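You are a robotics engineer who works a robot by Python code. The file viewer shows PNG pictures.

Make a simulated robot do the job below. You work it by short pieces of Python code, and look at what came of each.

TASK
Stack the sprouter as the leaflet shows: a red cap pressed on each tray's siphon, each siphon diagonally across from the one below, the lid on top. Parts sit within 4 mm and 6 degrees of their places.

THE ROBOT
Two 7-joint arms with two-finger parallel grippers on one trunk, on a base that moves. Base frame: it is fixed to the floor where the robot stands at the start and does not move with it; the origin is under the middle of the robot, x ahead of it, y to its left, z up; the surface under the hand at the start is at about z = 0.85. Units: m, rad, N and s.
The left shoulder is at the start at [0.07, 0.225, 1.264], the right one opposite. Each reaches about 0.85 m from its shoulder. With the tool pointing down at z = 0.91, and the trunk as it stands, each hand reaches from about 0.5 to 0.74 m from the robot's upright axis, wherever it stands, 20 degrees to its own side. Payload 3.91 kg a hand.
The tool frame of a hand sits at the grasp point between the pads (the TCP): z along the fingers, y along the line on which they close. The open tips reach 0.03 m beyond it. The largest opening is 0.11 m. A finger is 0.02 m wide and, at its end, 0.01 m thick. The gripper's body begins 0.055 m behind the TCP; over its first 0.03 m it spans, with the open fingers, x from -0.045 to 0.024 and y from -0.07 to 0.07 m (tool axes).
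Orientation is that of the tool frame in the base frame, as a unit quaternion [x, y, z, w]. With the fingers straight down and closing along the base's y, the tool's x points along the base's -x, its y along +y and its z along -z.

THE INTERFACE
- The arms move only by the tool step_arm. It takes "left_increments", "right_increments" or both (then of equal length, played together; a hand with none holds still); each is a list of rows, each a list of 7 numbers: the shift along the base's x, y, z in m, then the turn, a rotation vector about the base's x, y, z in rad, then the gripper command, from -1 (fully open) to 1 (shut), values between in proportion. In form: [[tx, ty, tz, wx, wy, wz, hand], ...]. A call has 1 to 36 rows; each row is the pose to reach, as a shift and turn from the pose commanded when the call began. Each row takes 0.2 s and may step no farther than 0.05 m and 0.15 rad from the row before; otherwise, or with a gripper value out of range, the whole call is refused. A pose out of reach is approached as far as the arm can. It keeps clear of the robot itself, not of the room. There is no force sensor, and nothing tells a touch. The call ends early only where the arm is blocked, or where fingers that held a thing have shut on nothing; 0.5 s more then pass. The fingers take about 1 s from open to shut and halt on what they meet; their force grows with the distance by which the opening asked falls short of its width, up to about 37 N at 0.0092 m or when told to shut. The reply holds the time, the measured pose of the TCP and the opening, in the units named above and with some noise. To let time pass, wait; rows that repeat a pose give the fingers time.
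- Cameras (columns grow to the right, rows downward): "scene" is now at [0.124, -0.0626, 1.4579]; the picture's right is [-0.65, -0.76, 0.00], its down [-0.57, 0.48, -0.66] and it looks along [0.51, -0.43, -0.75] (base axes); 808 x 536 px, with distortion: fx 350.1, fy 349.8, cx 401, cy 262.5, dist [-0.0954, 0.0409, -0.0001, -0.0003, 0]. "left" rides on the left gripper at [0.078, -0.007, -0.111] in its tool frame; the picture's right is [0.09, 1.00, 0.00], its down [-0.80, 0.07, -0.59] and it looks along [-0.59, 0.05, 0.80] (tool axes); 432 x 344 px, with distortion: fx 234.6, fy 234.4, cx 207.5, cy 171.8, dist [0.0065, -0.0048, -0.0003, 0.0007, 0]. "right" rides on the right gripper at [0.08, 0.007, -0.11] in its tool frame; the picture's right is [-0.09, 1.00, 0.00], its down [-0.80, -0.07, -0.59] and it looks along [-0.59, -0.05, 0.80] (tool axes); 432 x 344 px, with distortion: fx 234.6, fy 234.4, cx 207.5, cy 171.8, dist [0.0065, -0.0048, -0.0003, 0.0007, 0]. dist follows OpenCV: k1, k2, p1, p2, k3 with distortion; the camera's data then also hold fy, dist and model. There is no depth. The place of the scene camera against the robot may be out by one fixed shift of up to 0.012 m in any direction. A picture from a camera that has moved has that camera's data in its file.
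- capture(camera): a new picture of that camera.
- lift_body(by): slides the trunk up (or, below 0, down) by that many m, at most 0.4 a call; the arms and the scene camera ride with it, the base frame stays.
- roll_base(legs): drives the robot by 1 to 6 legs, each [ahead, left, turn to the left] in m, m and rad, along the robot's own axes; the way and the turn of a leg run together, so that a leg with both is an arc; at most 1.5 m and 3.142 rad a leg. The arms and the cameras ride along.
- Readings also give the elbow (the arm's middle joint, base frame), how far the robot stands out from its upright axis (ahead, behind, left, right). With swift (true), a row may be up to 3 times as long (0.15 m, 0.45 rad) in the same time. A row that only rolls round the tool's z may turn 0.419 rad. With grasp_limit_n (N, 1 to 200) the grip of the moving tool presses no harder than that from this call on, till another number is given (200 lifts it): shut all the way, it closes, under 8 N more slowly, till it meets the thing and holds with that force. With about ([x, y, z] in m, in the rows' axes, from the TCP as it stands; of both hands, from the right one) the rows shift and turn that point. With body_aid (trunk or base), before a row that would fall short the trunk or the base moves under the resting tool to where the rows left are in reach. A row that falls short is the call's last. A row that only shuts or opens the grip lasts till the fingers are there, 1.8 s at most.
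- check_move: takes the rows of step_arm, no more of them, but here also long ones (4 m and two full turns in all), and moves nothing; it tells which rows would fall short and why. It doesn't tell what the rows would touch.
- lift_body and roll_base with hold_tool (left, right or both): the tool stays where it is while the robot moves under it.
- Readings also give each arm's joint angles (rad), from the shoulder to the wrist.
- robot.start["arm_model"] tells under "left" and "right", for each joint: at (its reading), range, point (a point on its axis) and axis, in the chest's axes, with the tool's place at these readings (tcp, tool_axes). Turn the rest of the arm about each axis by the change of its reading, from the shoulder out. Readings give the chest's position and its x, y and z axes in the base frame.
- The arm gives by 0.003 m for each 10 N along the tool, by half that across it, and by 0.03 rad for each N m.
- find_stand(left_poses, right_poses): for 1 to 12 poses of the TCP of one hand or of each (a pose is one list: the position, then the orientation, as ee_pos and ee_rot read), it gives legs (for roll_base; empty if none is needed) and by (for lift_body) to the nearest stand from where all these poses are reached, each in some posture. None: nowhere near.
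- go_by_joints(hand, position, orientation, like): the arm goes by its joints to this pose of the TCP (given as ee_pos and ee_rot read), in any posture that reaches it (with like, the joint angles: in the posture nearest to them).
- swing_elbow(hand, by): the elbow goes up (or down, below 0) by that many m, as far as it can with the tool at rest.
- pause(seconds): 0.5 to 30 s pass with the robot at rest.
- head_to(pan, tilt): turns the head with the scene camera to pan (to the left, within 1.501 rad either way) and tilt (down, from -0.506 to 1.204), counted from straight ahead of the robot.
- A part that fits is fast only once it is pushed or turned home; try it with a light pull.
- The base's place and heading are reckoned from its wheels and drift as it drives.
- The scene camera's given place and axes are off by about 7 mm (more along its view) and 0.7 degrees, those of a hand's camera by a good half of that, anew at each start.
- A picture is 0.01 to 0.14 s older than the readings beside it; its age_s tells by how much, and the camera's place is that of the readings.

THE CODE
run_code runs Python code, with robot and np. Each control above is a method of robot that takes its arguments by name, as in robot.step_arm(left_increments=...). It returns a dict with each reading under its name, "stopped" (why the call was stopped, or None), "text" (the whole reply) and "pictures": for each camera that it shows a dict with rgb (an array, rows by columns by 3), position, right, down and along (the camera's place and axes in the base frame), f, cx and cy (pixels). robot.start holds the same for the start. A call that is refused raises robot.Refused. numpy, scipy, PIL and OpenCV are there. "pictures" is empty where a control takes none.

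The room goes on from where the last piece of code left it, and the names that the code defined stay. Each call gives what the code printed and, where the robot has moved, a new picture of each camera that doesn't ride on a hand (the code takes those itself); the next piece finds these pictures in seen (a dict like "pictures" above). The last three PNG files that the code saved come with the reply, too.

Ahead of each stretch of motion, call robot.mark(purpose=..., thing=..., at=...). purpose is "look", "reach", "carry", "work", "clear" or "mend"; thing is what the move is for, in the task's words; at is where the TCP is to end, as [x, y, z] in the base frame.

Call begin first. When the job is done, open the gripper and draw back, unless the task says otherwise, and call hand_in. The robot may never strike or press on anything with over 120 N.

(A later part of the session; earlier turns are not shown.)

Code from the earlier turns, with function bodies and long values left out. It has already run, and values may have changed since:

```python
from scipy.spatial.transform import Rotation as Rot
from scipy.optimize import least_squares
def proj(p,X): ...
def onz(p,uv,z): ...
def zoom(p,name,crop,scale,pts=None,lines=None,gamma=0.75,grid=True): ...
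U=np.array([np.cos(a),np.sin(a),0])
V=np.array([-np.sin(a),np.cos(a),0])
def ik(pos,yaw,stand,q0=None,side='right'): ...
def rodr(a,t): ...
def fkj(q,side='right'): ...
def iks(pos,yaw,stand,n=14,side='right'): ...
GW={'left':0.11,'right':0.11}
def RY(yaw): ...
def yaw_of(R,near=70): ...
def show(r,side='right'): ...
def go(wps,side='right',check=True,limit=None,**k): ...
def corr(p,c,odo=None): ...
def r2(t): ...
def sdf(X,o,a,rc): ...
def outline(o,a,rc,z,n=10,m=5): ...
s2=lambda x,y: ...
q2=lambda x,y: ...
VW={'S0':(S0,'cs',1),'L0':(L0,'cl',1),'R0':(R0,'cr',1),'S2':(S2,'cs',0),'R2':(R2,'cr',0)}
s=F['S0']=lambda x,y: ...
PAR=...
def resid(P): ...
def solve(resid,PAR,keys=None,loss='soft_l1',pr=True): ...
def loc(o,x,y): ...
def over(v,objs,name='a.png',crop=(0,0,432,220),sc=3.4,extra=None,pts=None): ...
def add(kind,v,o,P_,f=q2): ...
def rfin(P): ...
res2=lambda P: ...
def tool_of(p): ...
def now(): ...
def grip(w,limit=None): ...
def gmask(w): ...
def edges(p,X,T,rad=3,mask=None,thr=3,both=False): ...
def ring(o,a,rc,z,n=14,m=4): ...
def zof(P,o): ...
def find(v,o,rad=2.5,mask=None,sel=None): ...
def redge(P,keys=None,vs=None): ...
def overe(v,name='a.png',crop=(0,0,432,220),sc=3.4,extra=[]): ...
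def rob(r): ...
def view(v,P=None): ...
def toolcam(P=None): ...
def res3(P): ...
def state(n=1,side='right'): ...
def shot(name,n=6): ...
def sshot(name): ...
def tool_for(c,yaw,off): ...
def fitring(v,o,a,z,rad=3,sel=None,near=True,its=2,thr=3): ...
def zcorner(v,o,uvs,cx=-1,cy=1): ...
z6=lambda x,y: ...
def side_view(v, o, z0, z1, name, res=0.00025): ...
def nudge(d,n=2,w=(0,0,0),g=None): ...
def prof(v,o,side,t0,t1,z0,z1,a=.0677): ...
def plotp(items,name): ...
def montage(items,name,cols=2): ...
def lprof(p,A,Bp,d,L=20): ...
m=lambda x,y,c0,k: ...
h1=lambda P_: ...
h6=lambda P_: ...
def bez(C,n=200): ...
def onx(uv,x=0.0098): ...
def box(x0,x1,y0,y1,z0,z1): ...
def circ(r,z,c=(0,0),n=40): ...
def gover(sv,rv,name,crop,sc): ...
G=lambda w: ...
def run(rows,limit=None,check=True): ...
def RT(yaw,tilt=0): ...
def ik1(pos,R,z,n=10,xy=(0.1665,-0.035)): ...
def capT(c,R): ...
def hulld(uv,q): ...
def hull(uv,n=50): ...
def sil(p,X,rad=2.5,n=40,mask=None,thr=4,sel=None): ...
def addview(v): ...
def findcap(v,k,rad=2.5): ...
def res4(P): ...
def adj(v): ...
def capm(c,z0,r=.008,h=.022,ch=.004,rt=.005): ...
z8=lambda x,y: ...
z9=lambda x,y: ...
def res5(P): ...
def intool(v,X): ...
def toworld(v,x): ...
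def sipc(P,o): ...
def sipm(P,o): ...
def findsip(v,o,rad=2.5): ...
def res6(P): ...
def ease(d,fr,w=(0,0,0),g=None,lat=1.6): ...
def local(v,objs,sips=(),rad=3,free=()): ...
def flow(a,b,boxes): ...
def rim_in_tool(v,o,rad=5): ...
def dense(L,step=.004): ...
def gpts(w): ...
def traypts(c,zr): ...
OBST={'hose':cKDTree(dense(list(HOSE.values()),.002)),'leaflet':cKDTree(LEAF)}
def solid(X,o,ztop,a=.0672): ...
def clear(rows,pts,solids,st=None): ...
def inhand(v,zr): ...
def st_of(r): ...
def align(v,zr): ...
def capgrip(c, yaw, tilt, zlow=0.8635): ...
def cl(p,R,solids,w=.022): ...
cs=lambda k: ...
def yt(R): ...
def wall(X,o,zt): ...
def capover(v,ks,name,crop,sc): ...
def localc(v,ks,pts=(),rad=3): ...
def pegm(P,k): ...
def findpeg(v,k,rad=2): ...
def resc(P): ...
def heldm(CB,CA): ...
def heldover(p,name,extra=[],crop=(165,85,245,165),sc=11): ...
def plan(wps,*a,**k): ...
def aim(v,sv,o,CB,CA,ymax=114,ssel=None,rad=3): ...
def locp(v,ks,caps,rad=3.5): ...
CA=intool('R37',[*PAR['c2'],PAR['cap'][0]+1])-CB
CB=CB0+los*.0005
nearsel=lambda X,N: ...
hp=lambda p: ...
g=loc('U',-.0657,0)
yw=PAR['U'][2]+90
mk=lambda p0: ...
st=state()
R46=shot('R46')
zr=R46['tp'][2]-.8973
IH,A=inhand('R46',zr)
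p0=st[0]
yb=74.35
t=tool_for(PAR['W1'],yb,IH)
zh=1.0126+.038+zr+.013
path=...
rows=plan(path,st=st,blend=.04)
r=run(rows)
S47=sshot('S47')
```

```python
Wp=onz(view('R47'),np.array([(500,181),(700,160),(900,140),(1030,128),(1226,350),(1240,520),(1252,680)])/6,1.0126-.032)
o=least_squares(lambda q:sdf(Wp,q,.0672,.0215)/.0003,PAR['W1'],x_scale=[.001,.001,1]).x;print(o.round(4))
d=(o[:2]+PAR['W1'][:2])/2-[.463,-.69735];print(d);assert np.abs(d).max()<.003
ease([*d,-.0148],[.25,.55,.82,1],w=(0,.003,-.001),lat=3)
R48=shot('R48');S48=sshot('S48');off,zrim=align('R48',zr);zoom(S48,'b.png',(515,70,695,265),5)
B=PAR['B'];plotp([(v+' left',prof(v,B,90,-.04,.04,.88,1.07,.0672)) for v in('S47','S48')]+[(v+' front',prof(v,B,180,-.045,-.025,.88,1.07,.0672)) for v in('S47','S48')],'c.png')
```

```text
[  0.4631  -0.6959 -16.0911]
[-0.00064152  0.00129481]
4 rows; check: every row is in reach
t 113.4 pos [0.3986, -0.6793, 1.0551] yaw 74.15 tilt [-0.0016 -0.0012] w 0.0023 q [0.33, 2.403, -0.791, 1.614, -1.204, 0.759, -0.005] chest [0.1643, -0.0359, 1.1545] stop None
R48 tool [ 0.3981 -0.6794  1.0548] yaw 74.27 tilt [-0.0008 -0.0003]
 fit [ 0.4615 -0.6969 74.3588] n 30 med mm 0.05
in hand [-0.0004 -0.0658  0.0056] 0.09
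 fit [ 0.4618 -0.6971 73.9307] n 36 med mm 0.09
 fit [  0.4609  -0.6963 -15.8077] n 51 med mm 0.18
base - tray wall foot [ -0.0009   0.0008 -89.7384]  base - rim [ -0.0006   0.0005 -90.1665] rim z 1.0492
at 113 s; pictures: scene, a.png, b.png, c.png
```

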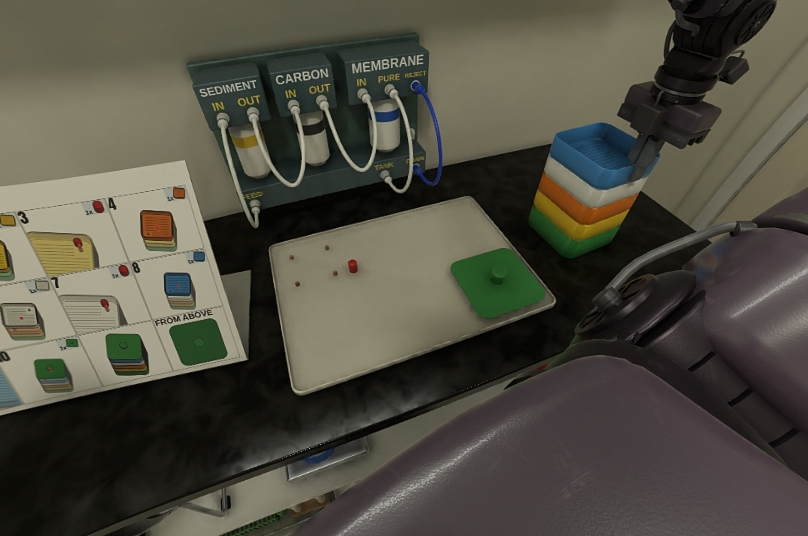

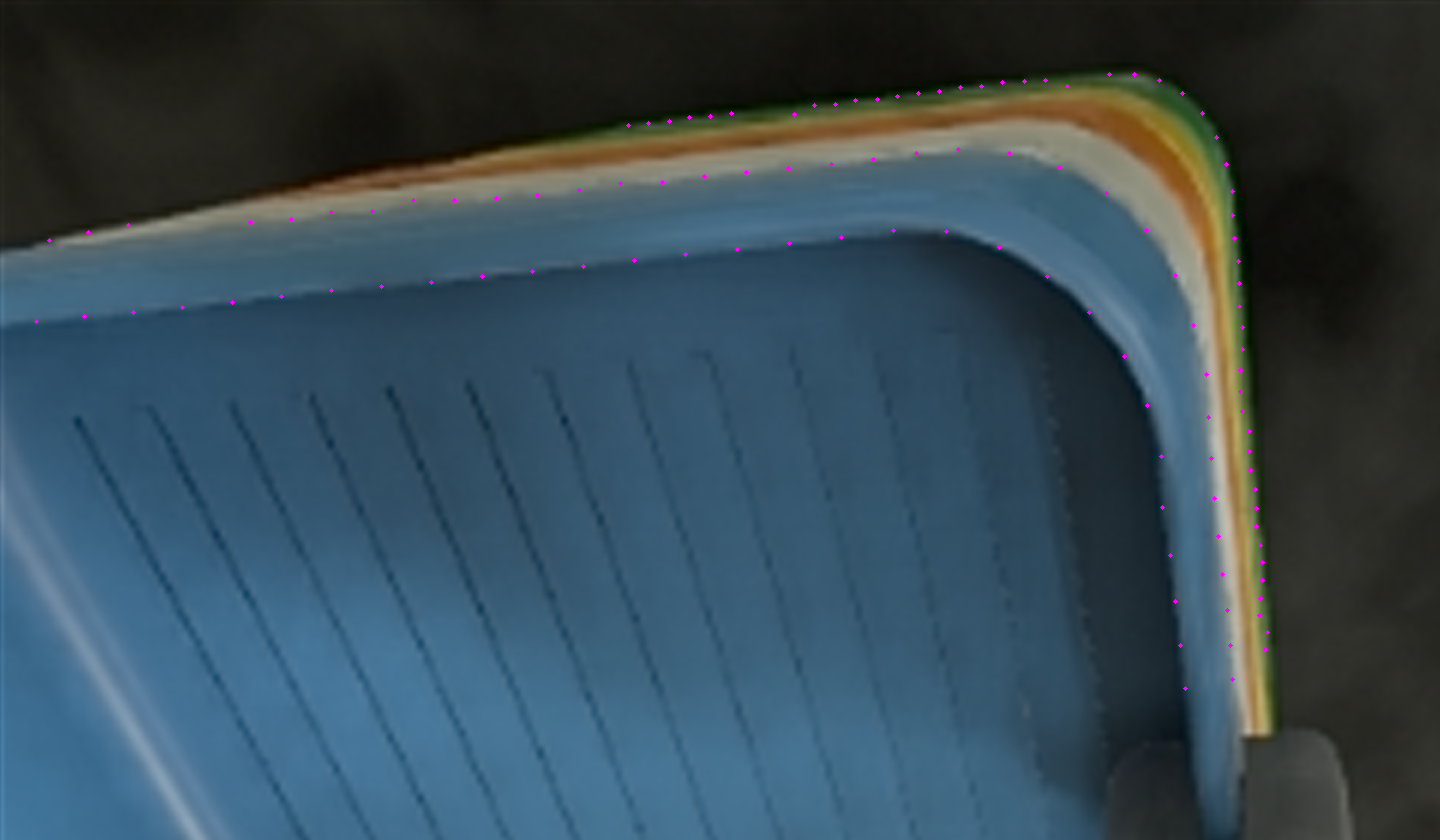

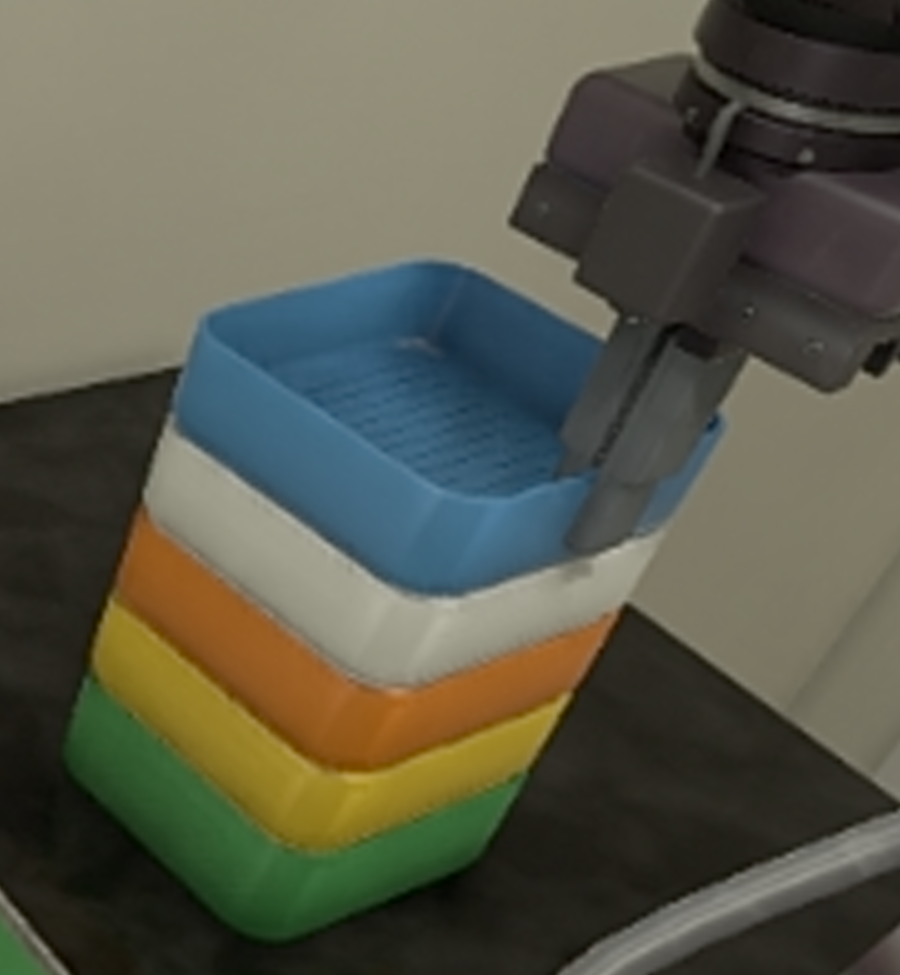

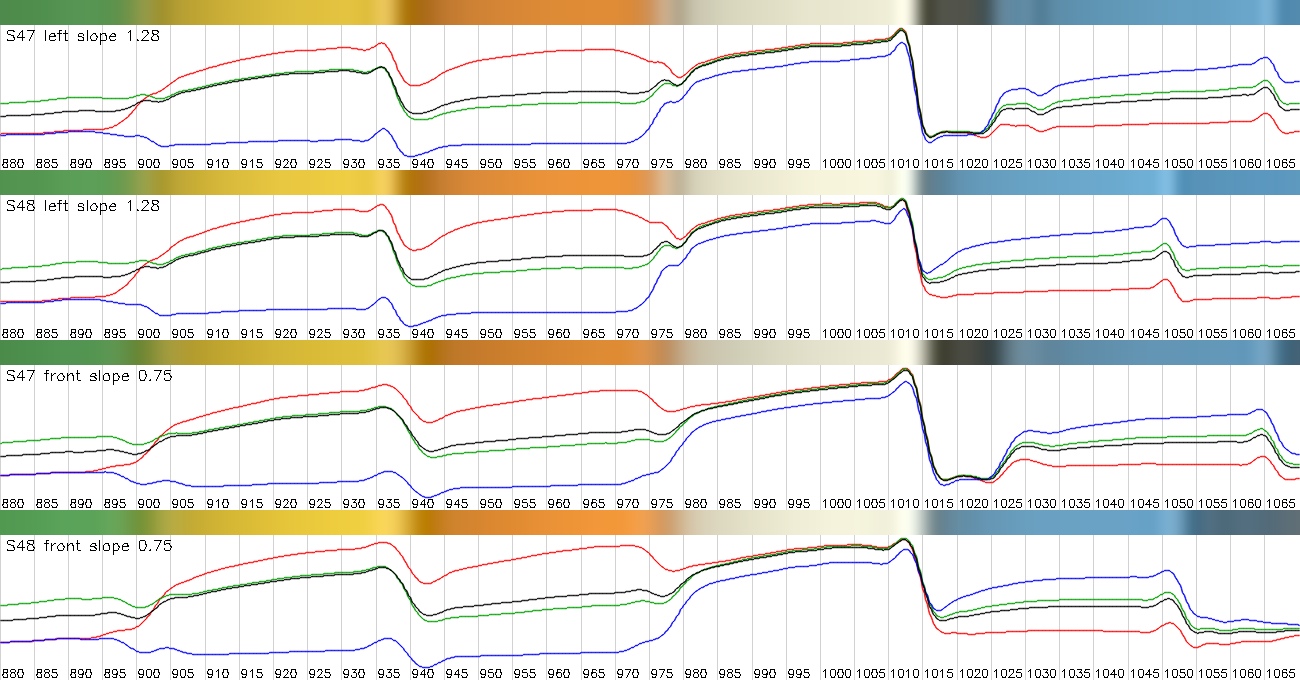

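```python
import inspect
print(state())
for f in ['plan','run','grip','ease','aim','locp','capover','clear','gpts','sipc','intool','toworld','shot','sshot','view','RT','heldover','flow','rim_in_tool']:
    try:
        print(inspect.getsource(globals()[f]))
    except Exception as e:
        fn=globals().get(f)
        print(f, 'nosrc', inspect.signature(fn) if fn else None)
print({k:np.round(v,4) for k,v in PAR.items()})
```

```text
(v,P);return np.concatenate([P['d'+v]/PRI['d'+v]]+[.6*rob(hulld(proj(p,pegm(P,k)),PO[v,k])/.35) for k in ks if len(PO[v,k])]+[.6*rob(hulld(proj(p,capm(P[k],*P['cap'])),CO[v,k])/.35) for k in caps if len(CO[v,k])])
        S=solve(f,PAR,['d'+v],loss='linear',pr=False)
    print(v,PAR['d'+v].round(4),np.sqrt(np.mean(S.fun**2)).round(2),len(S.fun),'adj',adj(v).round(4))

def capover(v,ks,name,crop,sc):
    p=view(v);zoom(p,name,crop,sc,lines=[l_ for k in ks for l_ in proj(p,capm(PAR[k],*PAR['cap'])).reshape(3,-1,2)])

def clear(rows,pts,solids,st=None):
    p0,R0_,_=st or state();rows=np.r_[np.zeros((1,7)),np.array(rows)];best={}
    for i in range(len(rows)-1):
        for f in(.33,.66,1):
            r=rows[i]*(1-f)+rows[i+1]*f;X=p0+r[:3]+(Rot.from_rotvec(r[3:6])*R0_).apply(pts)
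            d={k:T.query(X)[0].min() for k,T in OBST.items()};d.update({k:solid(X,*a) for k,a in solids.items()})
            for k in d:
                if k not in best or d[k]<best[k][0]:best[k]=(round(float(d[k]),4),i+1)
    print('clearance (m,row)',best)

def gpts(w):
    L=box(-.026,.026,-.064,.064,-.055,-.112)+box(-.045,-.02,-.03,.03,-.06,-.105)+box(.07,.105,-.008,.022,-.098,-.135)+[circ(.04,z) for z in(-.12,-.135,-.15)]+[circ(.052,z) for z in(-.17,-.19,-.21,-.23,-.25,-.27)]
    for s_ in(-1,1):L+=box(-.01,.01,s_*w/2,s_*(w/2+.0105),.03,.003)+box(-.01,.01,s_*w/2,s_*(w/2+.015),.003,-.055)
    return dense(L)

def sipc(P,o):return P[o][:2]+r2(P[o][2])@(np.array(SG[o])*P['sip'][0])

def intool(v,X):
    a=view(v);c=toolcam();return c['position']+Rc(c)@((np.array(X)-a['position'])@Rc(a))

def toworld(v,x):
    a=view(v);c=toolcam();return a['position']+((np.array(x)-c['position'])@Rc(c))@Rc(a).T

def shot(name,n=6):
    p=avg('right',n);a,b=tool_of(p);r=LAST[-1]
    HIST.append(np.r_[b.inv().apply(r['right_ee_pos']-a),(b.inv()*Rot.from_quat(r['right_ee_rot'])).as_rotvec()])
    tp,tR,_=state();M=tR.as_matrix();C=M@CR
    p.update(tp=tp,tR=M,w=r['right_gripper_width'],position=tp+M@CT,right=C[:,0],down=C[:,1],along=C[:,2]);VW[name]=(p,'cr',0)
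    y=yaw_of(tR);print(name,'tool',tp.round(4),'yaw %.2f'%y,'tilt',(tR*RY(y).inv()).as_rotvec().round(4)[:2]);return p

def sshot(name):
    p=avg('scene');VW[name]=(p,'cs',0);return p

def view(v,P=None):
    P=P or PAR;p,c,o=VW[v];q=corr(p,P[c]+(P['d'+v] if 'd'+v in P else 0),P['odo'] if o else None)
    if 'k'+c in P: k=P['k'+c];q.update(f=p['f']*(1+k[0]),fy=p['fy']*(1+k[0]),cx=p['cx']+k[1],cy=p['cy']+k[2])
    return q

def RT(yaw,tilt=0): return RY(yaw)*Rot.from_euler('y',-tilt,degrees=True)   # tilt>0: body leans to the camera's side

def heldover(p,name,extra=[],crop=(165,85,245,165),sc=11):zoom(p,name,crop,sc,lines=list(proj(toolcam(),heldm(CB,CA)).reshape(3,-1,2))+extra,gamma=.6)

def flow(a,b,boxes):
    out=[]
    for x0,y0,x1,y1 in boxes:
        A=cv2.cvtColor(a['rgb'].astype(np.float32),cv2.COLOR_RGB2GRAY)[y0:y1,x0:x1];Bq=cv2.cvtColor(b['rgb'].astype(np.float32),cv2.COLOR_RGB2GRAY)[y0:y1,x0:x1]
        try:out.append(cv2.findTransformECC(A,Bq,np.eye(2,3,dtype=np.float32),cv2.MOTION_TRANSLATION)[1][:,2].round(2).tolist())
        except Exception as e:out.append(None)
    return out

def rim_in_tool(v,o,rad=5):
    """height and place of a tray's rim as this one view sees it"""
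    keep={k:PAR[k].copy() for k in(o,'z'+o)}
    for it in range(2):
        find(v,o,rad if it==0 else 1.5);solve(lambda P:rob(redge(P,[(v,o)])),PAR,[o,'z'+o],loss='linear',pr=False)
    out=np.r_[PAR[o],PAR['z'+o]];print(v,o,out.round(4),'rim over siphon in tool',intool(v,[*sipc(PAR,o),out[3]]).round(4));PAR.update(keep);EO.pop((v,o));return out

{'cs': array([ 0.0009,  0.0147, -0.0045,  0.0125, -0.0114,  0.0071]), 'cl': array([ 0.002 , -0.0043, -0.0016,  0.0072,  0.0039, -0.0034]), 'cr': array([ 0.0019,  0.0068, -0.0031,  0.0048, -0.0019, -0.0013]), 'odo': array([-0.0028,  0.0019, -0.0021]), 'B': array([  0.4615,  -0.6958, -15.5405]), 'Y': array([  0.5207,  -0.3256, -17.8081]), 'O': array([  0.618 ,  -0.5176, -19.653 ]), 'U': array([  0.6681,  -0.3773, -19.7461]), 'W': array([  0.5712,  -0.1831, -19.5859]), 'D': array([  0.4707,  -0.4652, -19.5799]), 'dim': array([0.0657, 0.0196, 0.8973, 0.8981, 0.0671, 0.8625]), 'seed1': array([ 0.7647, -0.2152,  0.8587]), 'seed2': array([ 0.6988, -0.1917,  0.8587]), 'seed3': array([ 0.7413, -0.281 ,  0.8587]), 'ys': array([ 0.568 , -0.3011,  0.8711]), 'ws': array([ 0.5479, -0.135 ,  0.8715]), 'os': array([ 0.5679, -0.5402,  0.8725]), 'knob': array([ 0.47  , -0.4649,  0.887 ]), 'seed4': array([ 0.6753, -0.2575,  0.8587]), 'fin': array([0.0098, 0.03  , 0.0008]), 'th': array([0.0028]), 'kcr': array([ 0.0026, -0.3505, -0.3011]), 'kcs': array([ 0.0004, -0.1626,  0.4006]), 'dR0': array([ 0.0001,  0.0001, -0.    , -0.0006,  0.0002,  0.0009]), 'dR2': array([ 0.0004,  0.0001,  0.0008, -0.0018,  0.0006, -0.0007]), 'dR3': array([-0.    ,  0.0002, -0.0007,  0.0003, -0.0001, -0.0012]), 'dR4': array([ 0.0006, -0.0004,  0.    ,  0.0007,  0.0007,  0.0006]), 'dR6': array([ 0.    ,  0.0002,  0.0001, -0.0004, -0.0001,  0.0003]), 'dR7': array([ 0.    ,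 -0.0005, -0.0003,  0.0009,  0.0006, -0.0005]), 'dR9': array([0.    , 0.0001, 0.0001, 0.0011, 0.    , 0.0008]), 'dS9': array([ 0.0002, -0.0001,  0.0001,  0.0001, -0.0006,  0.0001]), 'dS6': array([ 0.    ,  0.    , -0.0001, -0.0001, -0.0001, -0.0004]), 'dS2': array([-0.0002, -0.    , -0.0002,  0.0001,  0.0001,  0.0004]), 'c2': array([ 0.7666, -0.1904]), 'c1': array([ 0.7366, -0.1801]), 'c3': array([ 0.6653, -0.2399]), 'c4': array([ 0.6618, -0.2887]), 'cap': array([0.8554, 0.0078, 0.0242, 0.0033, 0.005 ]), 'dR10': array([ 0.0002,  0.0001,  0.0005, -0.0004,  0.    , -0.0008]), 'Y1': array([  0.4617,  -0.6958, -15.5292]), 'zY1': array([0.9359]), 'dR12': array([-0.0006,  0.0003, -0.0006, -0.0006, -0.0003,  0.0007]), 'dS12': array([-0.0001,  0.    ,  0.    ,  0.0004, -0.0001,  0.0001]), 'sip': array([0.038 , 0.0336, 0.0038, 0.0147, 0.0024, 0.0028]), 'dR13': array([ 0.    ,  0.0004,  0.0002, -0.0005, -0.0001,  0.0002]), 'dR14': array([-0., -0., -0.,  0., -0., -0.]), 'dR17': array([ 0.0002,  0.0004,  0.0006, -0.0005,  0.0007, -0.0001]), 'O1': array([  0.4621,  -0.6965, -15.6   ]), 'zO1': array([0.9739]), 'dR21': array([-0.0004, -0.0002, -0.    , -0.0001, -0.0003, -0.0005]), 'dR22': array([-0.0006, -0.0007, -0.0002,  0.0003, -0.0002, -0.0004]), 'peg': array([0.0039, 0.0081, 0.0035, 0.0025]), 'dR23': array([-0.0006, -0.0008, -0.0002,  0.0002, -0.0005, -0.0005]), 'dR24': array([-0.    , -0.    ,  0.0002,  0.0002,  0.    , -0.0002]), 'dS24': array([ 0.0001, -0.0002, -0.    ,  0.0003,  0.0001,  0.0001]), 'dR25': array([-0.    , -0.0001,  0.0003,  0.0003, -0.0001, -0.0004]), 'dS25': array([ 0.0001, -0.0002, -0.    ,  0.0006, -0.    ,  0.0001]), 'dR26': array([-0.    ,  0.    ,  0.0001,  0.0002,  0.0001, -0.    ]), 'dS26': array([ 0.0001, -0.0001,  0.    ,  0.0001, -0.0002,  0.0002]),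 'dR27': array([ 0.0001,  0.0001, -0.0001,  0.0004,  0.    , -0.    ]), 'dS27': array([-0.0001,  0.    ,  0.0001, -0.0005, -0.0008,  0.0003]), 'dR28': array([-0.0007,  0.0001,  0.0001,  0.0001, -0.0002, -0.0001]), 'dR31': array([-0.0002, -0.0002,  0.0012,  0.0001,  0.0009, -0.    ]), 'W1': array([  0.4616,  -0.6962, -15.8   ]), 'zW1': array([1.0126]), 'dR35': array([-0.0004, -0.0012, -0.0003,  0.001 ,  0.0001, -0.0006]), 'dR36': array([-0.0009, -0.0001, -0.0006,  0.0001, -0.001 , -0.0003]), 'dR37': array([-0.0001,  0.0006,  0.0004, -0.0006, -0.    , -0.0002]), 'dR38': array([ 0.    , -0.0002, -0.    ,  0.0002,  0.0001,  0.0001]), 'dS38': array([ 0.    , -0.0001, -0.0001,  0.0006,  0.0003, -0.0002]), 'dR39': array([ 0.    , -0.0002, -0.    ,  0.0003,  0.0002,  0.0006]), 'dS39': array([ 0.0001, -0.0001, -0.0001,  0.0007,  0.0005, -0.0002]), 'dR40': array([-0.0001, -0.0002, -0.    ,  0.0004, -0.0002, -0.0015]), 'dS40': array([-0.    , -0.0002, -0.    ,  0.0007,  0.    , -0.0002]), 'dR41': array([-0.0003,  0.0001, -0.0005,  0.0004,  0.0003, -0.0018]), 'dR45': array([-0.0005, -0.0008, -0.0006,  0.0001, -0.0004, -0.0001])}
at 113 s; pictures: none, as the robot has not moved
```

```python
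print(state())
```

```text
(array([ 0.39807321, -0.67944024,  1.05483997]), Rotation.from_matrix(array([[-0.27113087, -0.96254243,  0.00034739],
                            [-0.96254223,  0.27113051, -0.00083506],
                            [ 0.0007096 , -0.00056079, -0.99999959]])), {'stopped': None, 'text': "t: 113.4\nleft_ee_pos: [0.5211, 0.2658, 1.04]\nleft_ee_rot: [-0.572, 0.82, 0.0, 0.0]\nleft_gripper_width: 0.1099\nleft_joint angles: [2.913, 1.038, -2.566, 2.229, -1.461, 0.588, -2.585]\nleft_elbow: [0.2846, 0.4433, 1.3071]\nright_ee_pos: [0.3986, -0.6793, 1.0551]\nright_ee_rot: [-0.603, 0.798, -0.001, 0.0]\nright_gripper_width: 0.0023\nright_joint angles: [0.33, 2.403, -0.791, 1.614, -1.204, 0.759, -0.005]\nright_elbow: [0.1786, -0.4701, 1.3604]\nright joints allow a turn about the tool's z of: [2.967, -3.142]\ntrunk travel left (down, up): [-0.649, 0.291]\nrobot x, y, heading: [0.1631, -0.0343, 0.0]\nstands out: [0.428, 0.265, 0.557, 0.743]\nchest position: [0.1643, -0.0359, 1.1545]\nchest axes: [[1.0, -0.0002, -0.0019], [0.0002, 1.0, 0.0006], [0.0019, -0.0006, 1.0]]\nhead pan, tilt: [-0.702, 0.843]", 't': 113.4, 'left_ee_pos': [0.5211, 0.2658, 1.04], 'left_ee_rot': [-0.572, 0.82, 0.0, 0.0], 'left_gripper_width': 0.1099, 'left_joint angles': [2.913, 1.038, -2.566, 2.229, -1.461, 0.588, -2.585], 'left_elbow': [0.2846, 0.4433, 1.3071], 'right_ee_pos': [0.3986, -0.6793, 1.0551], 'right_ee_rot': [-0.603, 0.798, -0.001, 0.0], 'right_gripper_width': 0.0023, 'right_joint angles': [0.33, 2.403, -0.791, 1.614, -1.204, 0.759, -0.005], 'right_elbow': [0.1786, -0.4701, 1.3604], "right joints allow a turn about the tool's z of": [2.967, -3.142], 'trunk travel left (down, up)': [-0.649, 0.291], 'robot x, y, heading': [0.1631, -0.0343, 0.0], 'stands out': [0.428, 0.265, 0.557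, 0.743], 'chest position': [0.1643, -0.0359, 1.1545], 'chest axes': [[1.0, -0.0002, -0.0019], [0.0002, 1.0, 0.0006], [0.0019, -0.0006, 1.0]], 'head pan, tilt': [-0.702, 0.843], 'pictures': {}})
at 113 s; pictures: none, as the robot has not moved
```

```python
print(OBST.keys(), GW, CB, CA)
for k in ['R22','R23','R35','R36','R37','R38','R39']:
    p=VW[k][0];print(k,p['tp'].round(4),round(yaw_of(Rot.from_matrix(p['tR'])),1),p['w'])
```

```text
dict_keys(['hose', 'leaflet']) {'left': 0.11, 'right': 0.0} [ 0.01282579 -0.00012538  0.03887655] [-0.62949744  0.         -0.77696778]
R22 [ 0.7243 -0.1822  0.8952] 13.1 0.0226
R23 [ 0.7244 -0.1821  0.8948] 13.1 0.0146
R35 [ 0.7307 -0.1981  0.9218] 12.9 0.0227
R36 [ 0.7528 -0.1926  0.893 ] 13.2 0.0227
R37 [ 0.7525 -0.1942  0.8929] 12.9 0.0149
R38 [ 0.4811 -0.7332  1.0461] -55.1 0.0149
R39 [ 0.4789 -0.7304  1.0351] -55.1 0.0149
at 113 s; pictures: none, as the robot has not moved
```

```python
PAR['U1']=np.array([.4616,-.6967,-15.7]); PAR['zU1']=np.array([1.0505])
print(sipc(PAR,'U1'))
p0,R0_,r=state();c4=PAR['c4']
GW['right']=.019
WP=[([p0[0],p0[1],1.12],74.3,.019),([.47,-.57,1.115],60,.024),([c4[0]-.004,c4[1]-.006,.99],29,.03),([*c4,.945],29,.03)]
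rows=plan(WP,blend=.03)
GW['right']=0.
print(len(rows));print(np.array(rows).round(3))
clear(rows[2:],gpts(.03),{'lid':(PAR['D'],.887)})
clear(rows[3:],gpts(.02),{'stack':(PAR['U1'],1.0505)})
run(rows,check='only')
```

```text
[ 0.43526841 -0.64977767]
17
[[ 0.     0.     0.008  0.    -0.     0.     0.655]
 [ 0.     0.     0.029  0.    -0.     0.     0.655]
 [ 0.004  0.006  0.057  0.001 -0.    -0.013  0.65 ]
 [ 0.023  0.035  0.064  0.001 -0.    -0.078  0.626]
 [ 0.046  0.07   0.062  0.001  0.    -0.16   0.596]
 [ 0.07   0.106  0.059  0.001  0.    -0.239  0.569]
 [ 0.092  0.139  0.047  0.001  0.    -0.308  0.552]
 [ 0.115  0.172  0.032  0.001  0.    -0.373  0.539]
 [ 0.137  0.205  0.017  0.001  0.    -0.438  0.526]
 [ 0.16   0.238  0.002  0.001  0.    -0.502  0.513]
 [ 0.182  0.271 -0.013  0.001  0.    -0.567  0.499]
 [ 0.205  0.304 -0.028  0.001  0.    -0.632  0.486]
 [ 0.228  0.338 -0.043  0.001  0.    -0.697  0.473]
 [ 0.25   0.37  -0.059  0.001  0.    -0.762  0.46 ]
 [ 0.261  0.387 -0.081  0.001 -0.    -0.789  0.455]
 [ 0.263  0.39  -0.102  0.001 -0.    -0.79   0.455]
 [ 0.264  0.391 -0.11   0.001 -0.    -0.79   0.455]]
clearance (m,row) {'hose': (0.0223, 14), 'leaflet': (0.132, 15), 'lid': (0.126, 10)}
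clearance (m,row) {'hose': (0.0223, 13), 'leaflet': (0.132, 14), 'stack': (-0.0047, 1)}
17 rows; check: every row is in reach
at 113 s; pictures: scene
```

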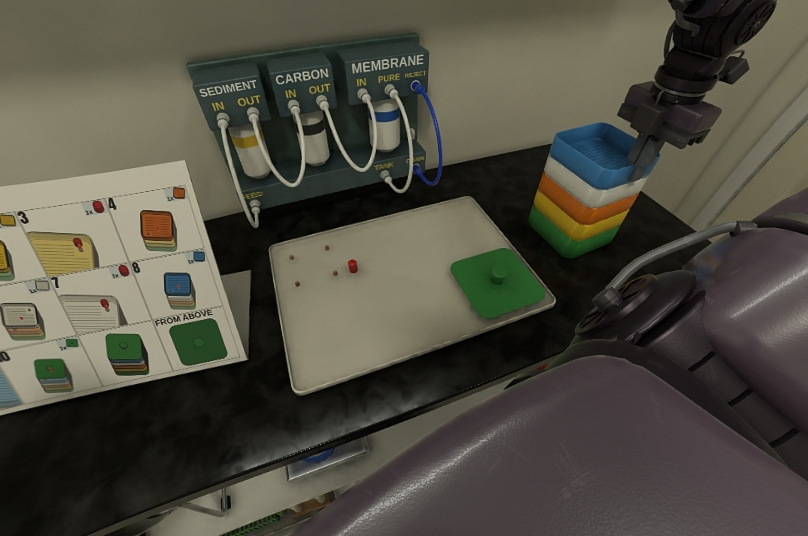

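```python
T=OBST['hose']
for yaw in (15,29,45,60,74,100,119):
    out=[]
    for z in (.99,.945,.8945):
        X=np.r_[c4,z]+RT(yaw).apply(gpts(.03));d,i=T.query(X);j=d.argmin();out.append((round(d[j],3),gpts(.03)[j].round(3).tolist(),T.data[i[j]].round(3).tolist()))
    print(yaw,out)
```

```text
15 [(np.float64(0.032), [-0.018, -0.064, -0.055], [0.702, -0.37, 1.025]), (np.float64(0.019), [-0.026, -0.064, -0.071], [0.714, -0.36, 1.017]), (np.float64(0.022), [-0.026, -0.064, -0.112], [0.714, -0.36, 1.017])]
29 [(np.float64(0.033), [0.006, -0.064, -0.055], [0.702, -0.373, 1.028]), (np.float64(0.026), [-0.026, -0.064, -0.071], [0.721, -0.357, 1.017]), (np.float64(0.026), [-0.01, -0.064, -0.112], [0.714, -0.36, 1.017])]
45 [(np.float64(0.029), [0.026, -0.064, -0.055], [0.701, -0.374, 1.029]), (np.float64(0.022), [0.026, -0.064, -0.075], [0.706, -0.366, 1.02]), (np.float64(0.025), [0.018, -0.064, -0.112], [0.711, -0.362, 1.017])]
60 [(np.float64(0.028), [-0.026, -0.064, -0.055], [0.749, -0.277, 1.044]), (np.float64(0.019), [0.026, -0.064, -0.071], [0.714, -0.36, 1.017]), (np.float64(0.022), [0.026, -0.064, -0.112], [0.714, -0.36, 1.017])]
74 [(np.float64(0.018), [-0.026, -0.064, -0.055], [0.745, -0.273, 1.04]), (np.float64(0.017), [-0.026, -0.064, -0.092], [0.744, -0.271, 1.038]), (np.float64(0.028), [0.026, -0.064, -0.112], [0.721, -0.357, 1.017])]
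100 [(np.float64(0.021), [-0.006, -0.064, -0.055], [0.741, -0.268, 1.035]), (np.float64(0.016), [0.101, -0.008, -0.098], [0.703, -0.383, 1.042]), (np.float64(0.016), [0.092, -0.008, -0.135], [0.701, -0.375, 1.031])]
119 [(np.float64(0.017), [0.026, -0.064, -0.055], [0.745, -0.273, 1.04]), (np.float64(0.002), [0.105, 0.009, -0.098], [0.704, -0.385, 1.044]), (np.float64(0.009), [0.105, 0.009, -0.135], [0.701, -0.378, 1.034])]
at 113 s; pictures: none, as the robot has not moved
```

```python
robot.mark(purpose='clear',thing='blue tray',at=[float(p0[0]),float(p0[1]),1.115])
r=run([[0,0,.001,0,0,0,1],[0,0,.001,0,0,0,G(.019)]],check=False)
if r['right_gripper_width']<.015: r=grip(.019)
assert r['right_gripper_width']>.015
p0,R0_,r=state()
WP=[([p0[0],p0[1],1.125],74.3,.019),([.465,-.57,1.115],58,.024),([c4[0]-.018,c4[1]-.008,.98],29,.03),([*c4,.945],29,.03)]
rows=plan(WP,blend=.03);clear(rows,gpts(.03),{'lid':(PAR['D'],.887)})
robot.mark(purpose='reach',thing='red cap',at=[float(c4[0]),float(c4[1]),.8945])
r=run(rows)
shot('R49');sshot('S49')
locp('R49',['seed4'],['c4']);capover('R49',['c4'],'a.png',(130,50,290,190),6)
zoom(VW['S49'][0],'b.png',(515,70,695,265),5)
```

```text
t 114.9 pos [0.3972, -0.6764, 1.0545] yaw 74.31 tilt [0. 0.] w 0.0193 q [0.333, 2.405, -0.792, 1.62, -1.206, 0.759, -0.005] chest [0.1645, -0.0363, 1.1545] stop None
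clearance (m,row) {'hose': (0.0243, 16), 'leaflet': (0.132, 17), 'lid': (0.1162, 12)}
17 rows; check: every row is in reach
t 119.5 pos [0.6625, -0.2872, 0.9466] yaw 28.85 tilt [0.0014 0.0024] w 0.0293 q [-0.826, 2.473, 0.698, 1.777, -1.107, 0.478, 2.037] chest [0.1669, -0.0344, 1.1537] stop None
R49 tool [ 0.6619 -0.2883  0.9467] yaw 28.91 tilt [0.0008 0.0023]
R49 [ 0.0002 -0.0004  0.0001  0.0003  0.0003  0.0001] 0.45 45 adj [-0.0004  0.0001 -0.0003]
at 119 s; pictures: scene, a.png, b.png
```

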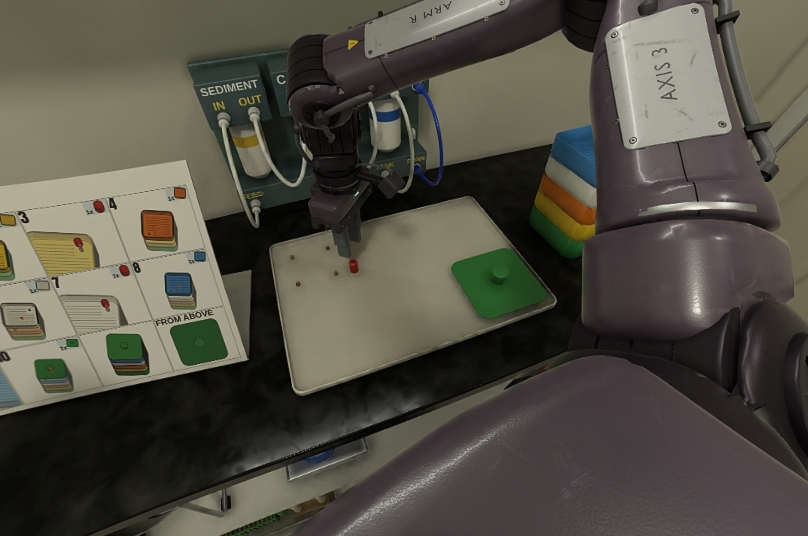

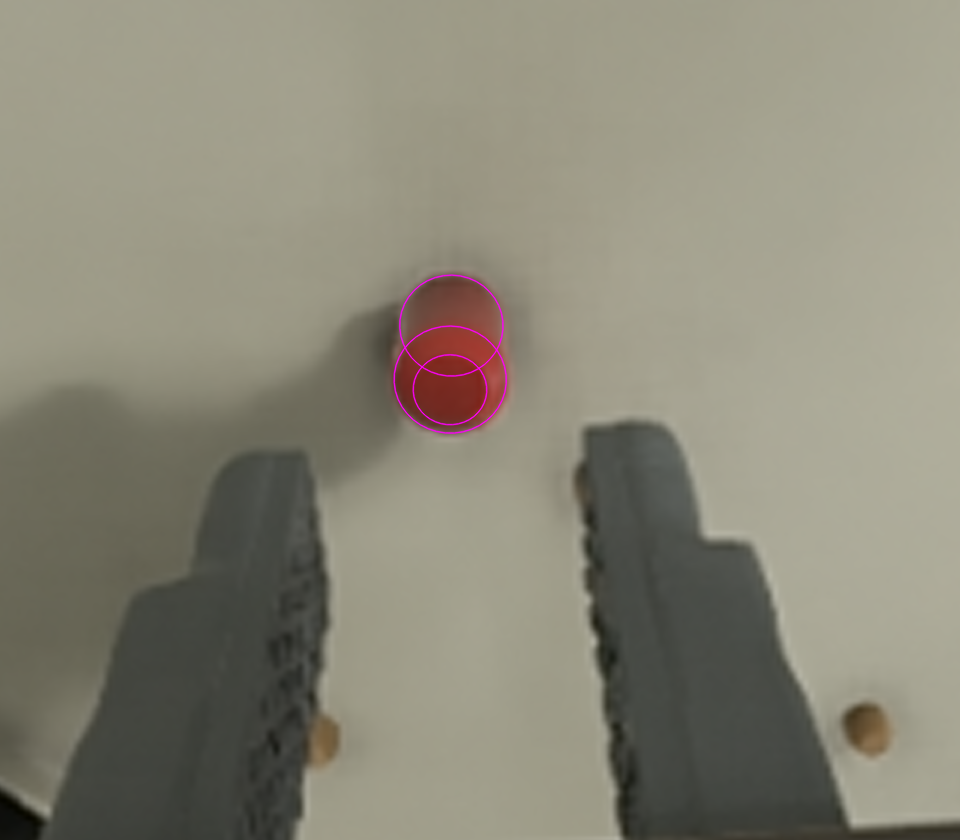

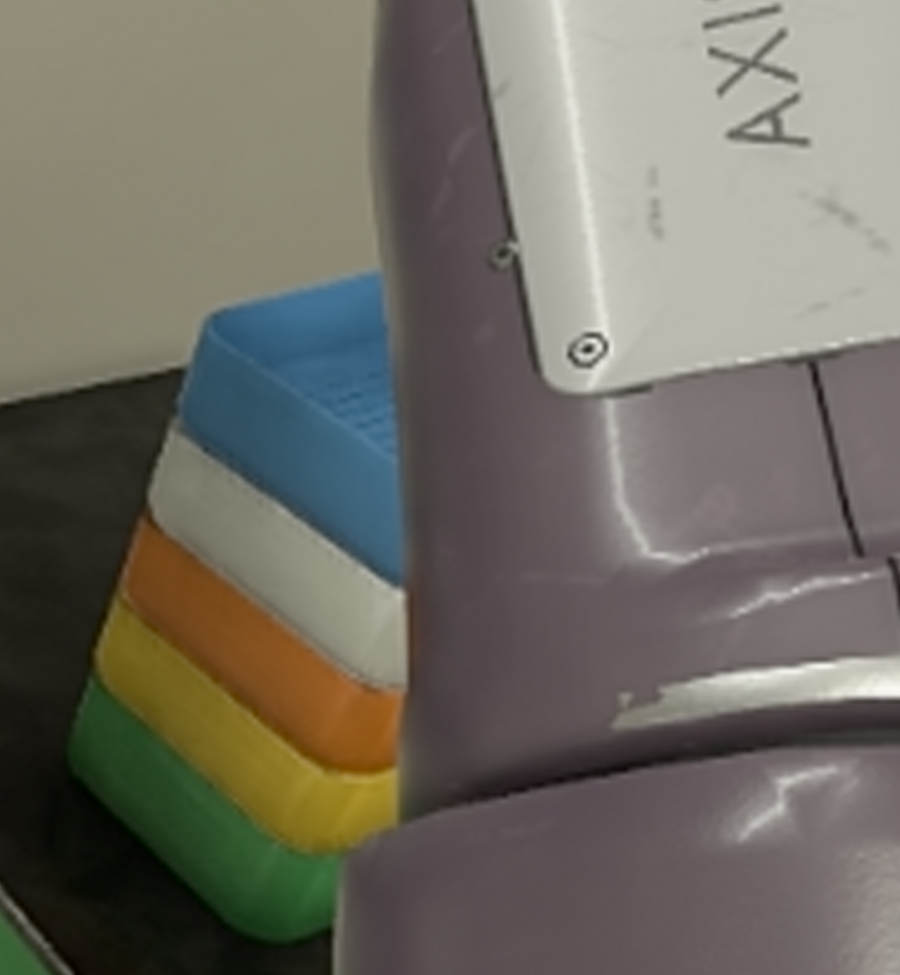

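```python
x=intool('R49',[*PAR['c4'],PAR['cap'][0]]);print(x.round(4))
p0,R0_,r=state()
d=np.r_[c4,.8945]-toworld('R49',[0,0,0]);w=(RT(yaw_of(R0_))*R0_.inv()).as_rotvec();print(d.round(4),w.round(4))
r=ease(d,[.15,.45,.75,.93,1],w=w,g=.024)
shot('R50');locp('R50',[],['c4']);print(intool('R50',[*PAR['c4'],PAR['cap'][0]]).round(4));capover('R50',['c4'],'a.png',(150,70,270,180),8)
```

```text
[-0.0001 -0.0008  0.091 ]
[ 0.0002 -0.0006 -0.0519] [-0.0008 -0.0023  0.    ]
5 rows; check: every row is in reach
t 121.0 pos [0.6645, -0.2891, 0.8941] yaw 28.85 tilt [-0.0005  0.0019] w 0.0243 q [-0.939, 2.48, 0.672, 1.763, -1.016, 0.389, 2.056] chest [0.1671, -0.0343, 1.1537] stop None
R50 tool [ 0.6635 -0.289   0.8938] yaw 28.87 tilt [-0.0004  0.0024]
R50 [ 0.0001 -0.0003  0.0003  0.0002  0.     -0.    ] 0.62 46 adj [-0.0001  0.     -0.0004]
[0.0012 0.001  0.038 ]
at 121 s; pictures: scene, a.png
```

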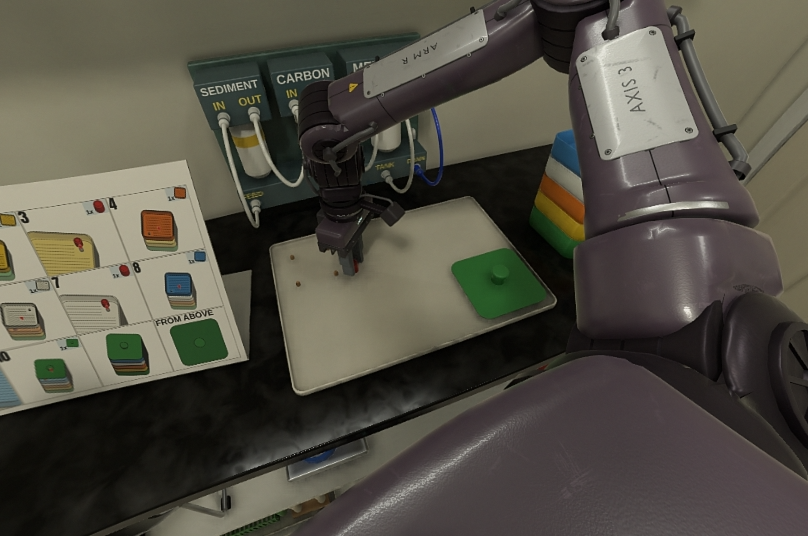

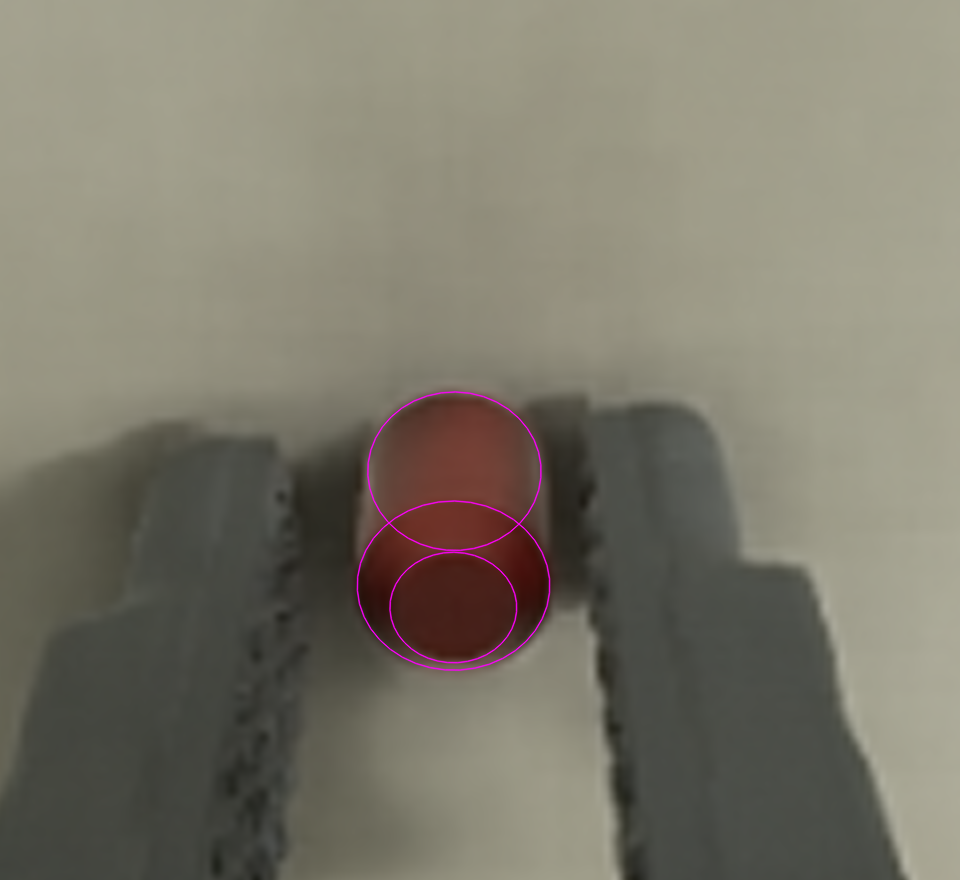

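```python
r=grip(0)
shot('R51')
CB=np.array([.0012,0,.038]);CA=VW['R50'][0]['tR'].T@np.array([0,0,1.])
heldover(VW['R51'][0],'a.png')
print(CA)
```

```text
t 121.7 pos [0.6642, -0.289, 0.8944] yaw 28.85 tilt [-0.001   0.0039] w 0.0151 q [-0.937, 2.48, 0.674, 1.763, -1.018, 0.391, 2.056] chest [0.1671, -0.0344, 1.1537] stop None
R51 tool [ 0.6631 -0.2889  0.8941] yaw 28.87 tilt [-0.0007  0.0039]
[ 0.00230032  0.00086616 -0.99999698]
at 122 s; pictures: scene, a.png
```

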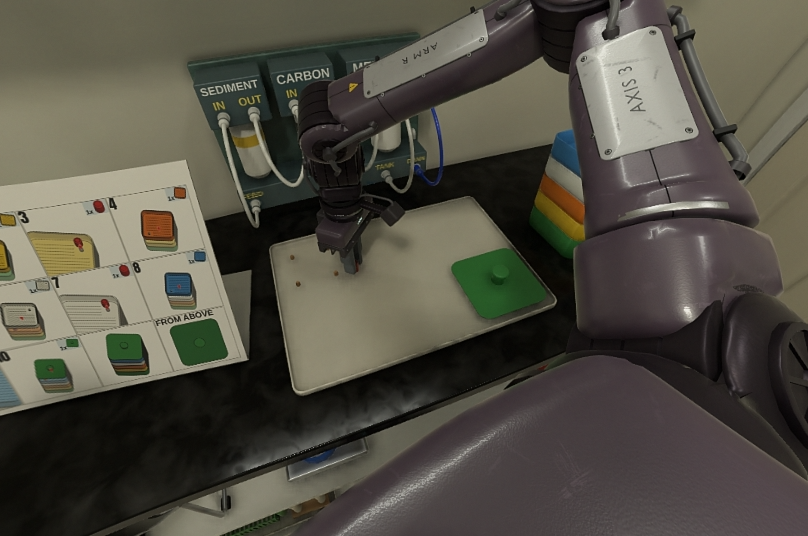

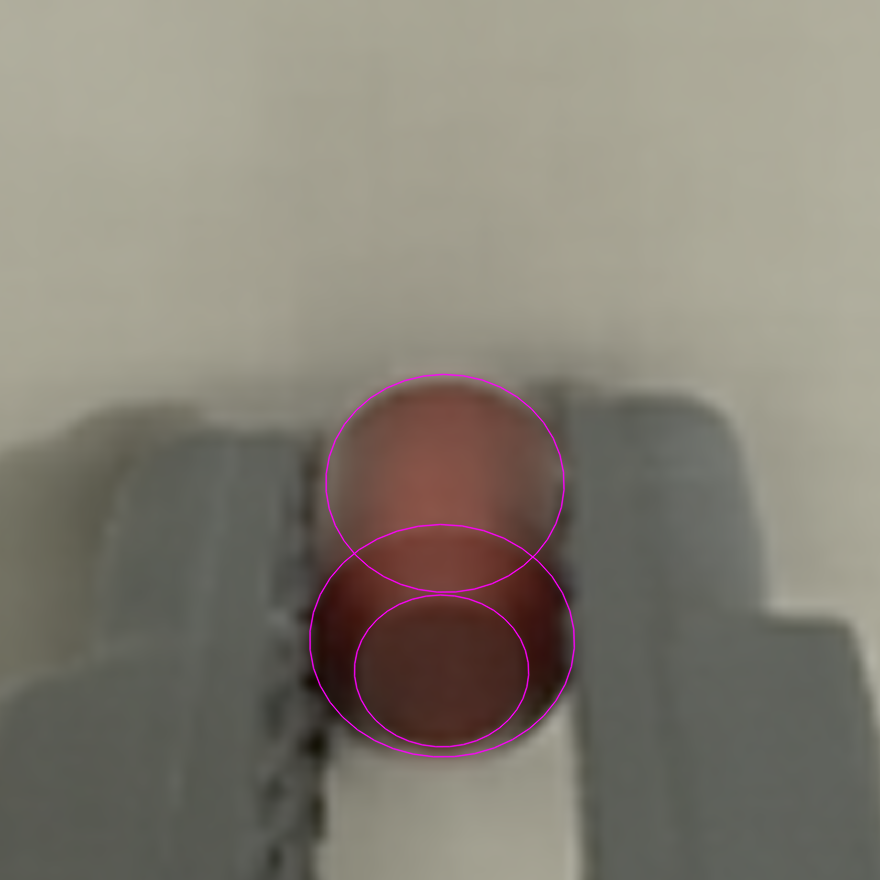

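```python
CB=np.array([.0008,0,.0383])
p0,R0_,r=state();s_=sipc(PAR,'U1');tg=np.r_[s_,1.0316+.030]-RT(29).apply(CB)
WP=[([p0[0]-.003,p0[1],.95],29,0),([.60,-.33,1.02],29,0),([.47,-.56,1.122],29,0),([tg[0],tg[1],1.12],29,0),(tg,29,0)]
rows=plan(WP,blend=.04)
pts=np.r_[gpts(.015),heldm(CB,CA).reshape(-1,3)]
clear(rows,pts,{'lid':(PAR['D'],.887),'stack':(PAR['U1'],1.0505)})
run(rows,check='only')
```

```text
clearance (m,row) {'hose': (0.0225, 4), 'leaflet': (0.1319, 2), 'lid': (0.1241, 7), 'stack': (0.0111, 16)}
16 rows; check: every row is in reach
at 122 s; pictures: scene
```

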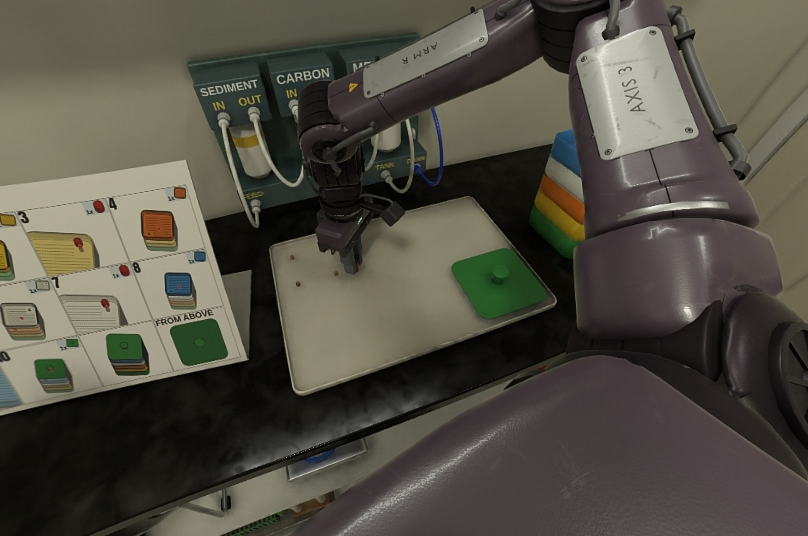

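```python
WP[1]=([.595,-.315,1.02],29,0)
rows=plan(WP,blend=.04);clear(rows,pts,{'lid':(PAR['D'],.887),'stack':(PAR['U1'],1.0505)})
robot.mark(purpose='carry',thing='red cap',at=[float(tg[0]),float(tg[1]),1.056])
r=run(rows)
shot('R52');sshot('S52')
d,top=aim('R52','S52','U1',CB,CA,ymax=118,ssel=nearsel,rad=5)
p=view('R52');zoom(p,'a.png',(0,0,432,344),2.5,lines=list(proj(p,sipm(PAR,'U1')).reshape(3,-1,2)))
heldover(VW['R52'][0],'b.png',list(proj(p,sipm(PAR,'U1')).reshape(3,-1,2)),crop=(160,65,250,165),sc=10)
zoom(VW['S52'][0],'c.png',(515,70,695,265),5)
```

```text
clearance (m,row) {'hose': (0.023, 1), 'leaflet': (0.1319, 2), 'lid': (0.1268, 7), 'stack': (0.0111, 16)}
16 rows; check: every row is in reach
t 125.9 pos [0.4369, -0.6492, 1.0994] yaw 28.85 tilt [-0.0024 -0.0068] w 0.0151 q [0.248, 2.45, -0.606, 1.595, -1.302, 0.836, 0.824] chest [0.1656, -0.0351, 1.1541] stop None
R52 tool [ 0.4362 -0.6499  1.0995] yaw 28.88 tilt [-0.0022 -0.0062]
U1 [  0.4629  -0.6973 -15.8717] [1.0499] d [ 0.     -0.0002  0.      0.0002  0.0002  0.    ] [-0.0001 -0.0001 -0.      0.0006 -0.0002 -0.0003] rms 0.33 30
cap bottom - siphon top [-0.0011 -0.      0.03  ] axis [-0.0084  0.0018  1.    ]
at 126 s; pictures: scene, a.png, b.png, c.png
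```

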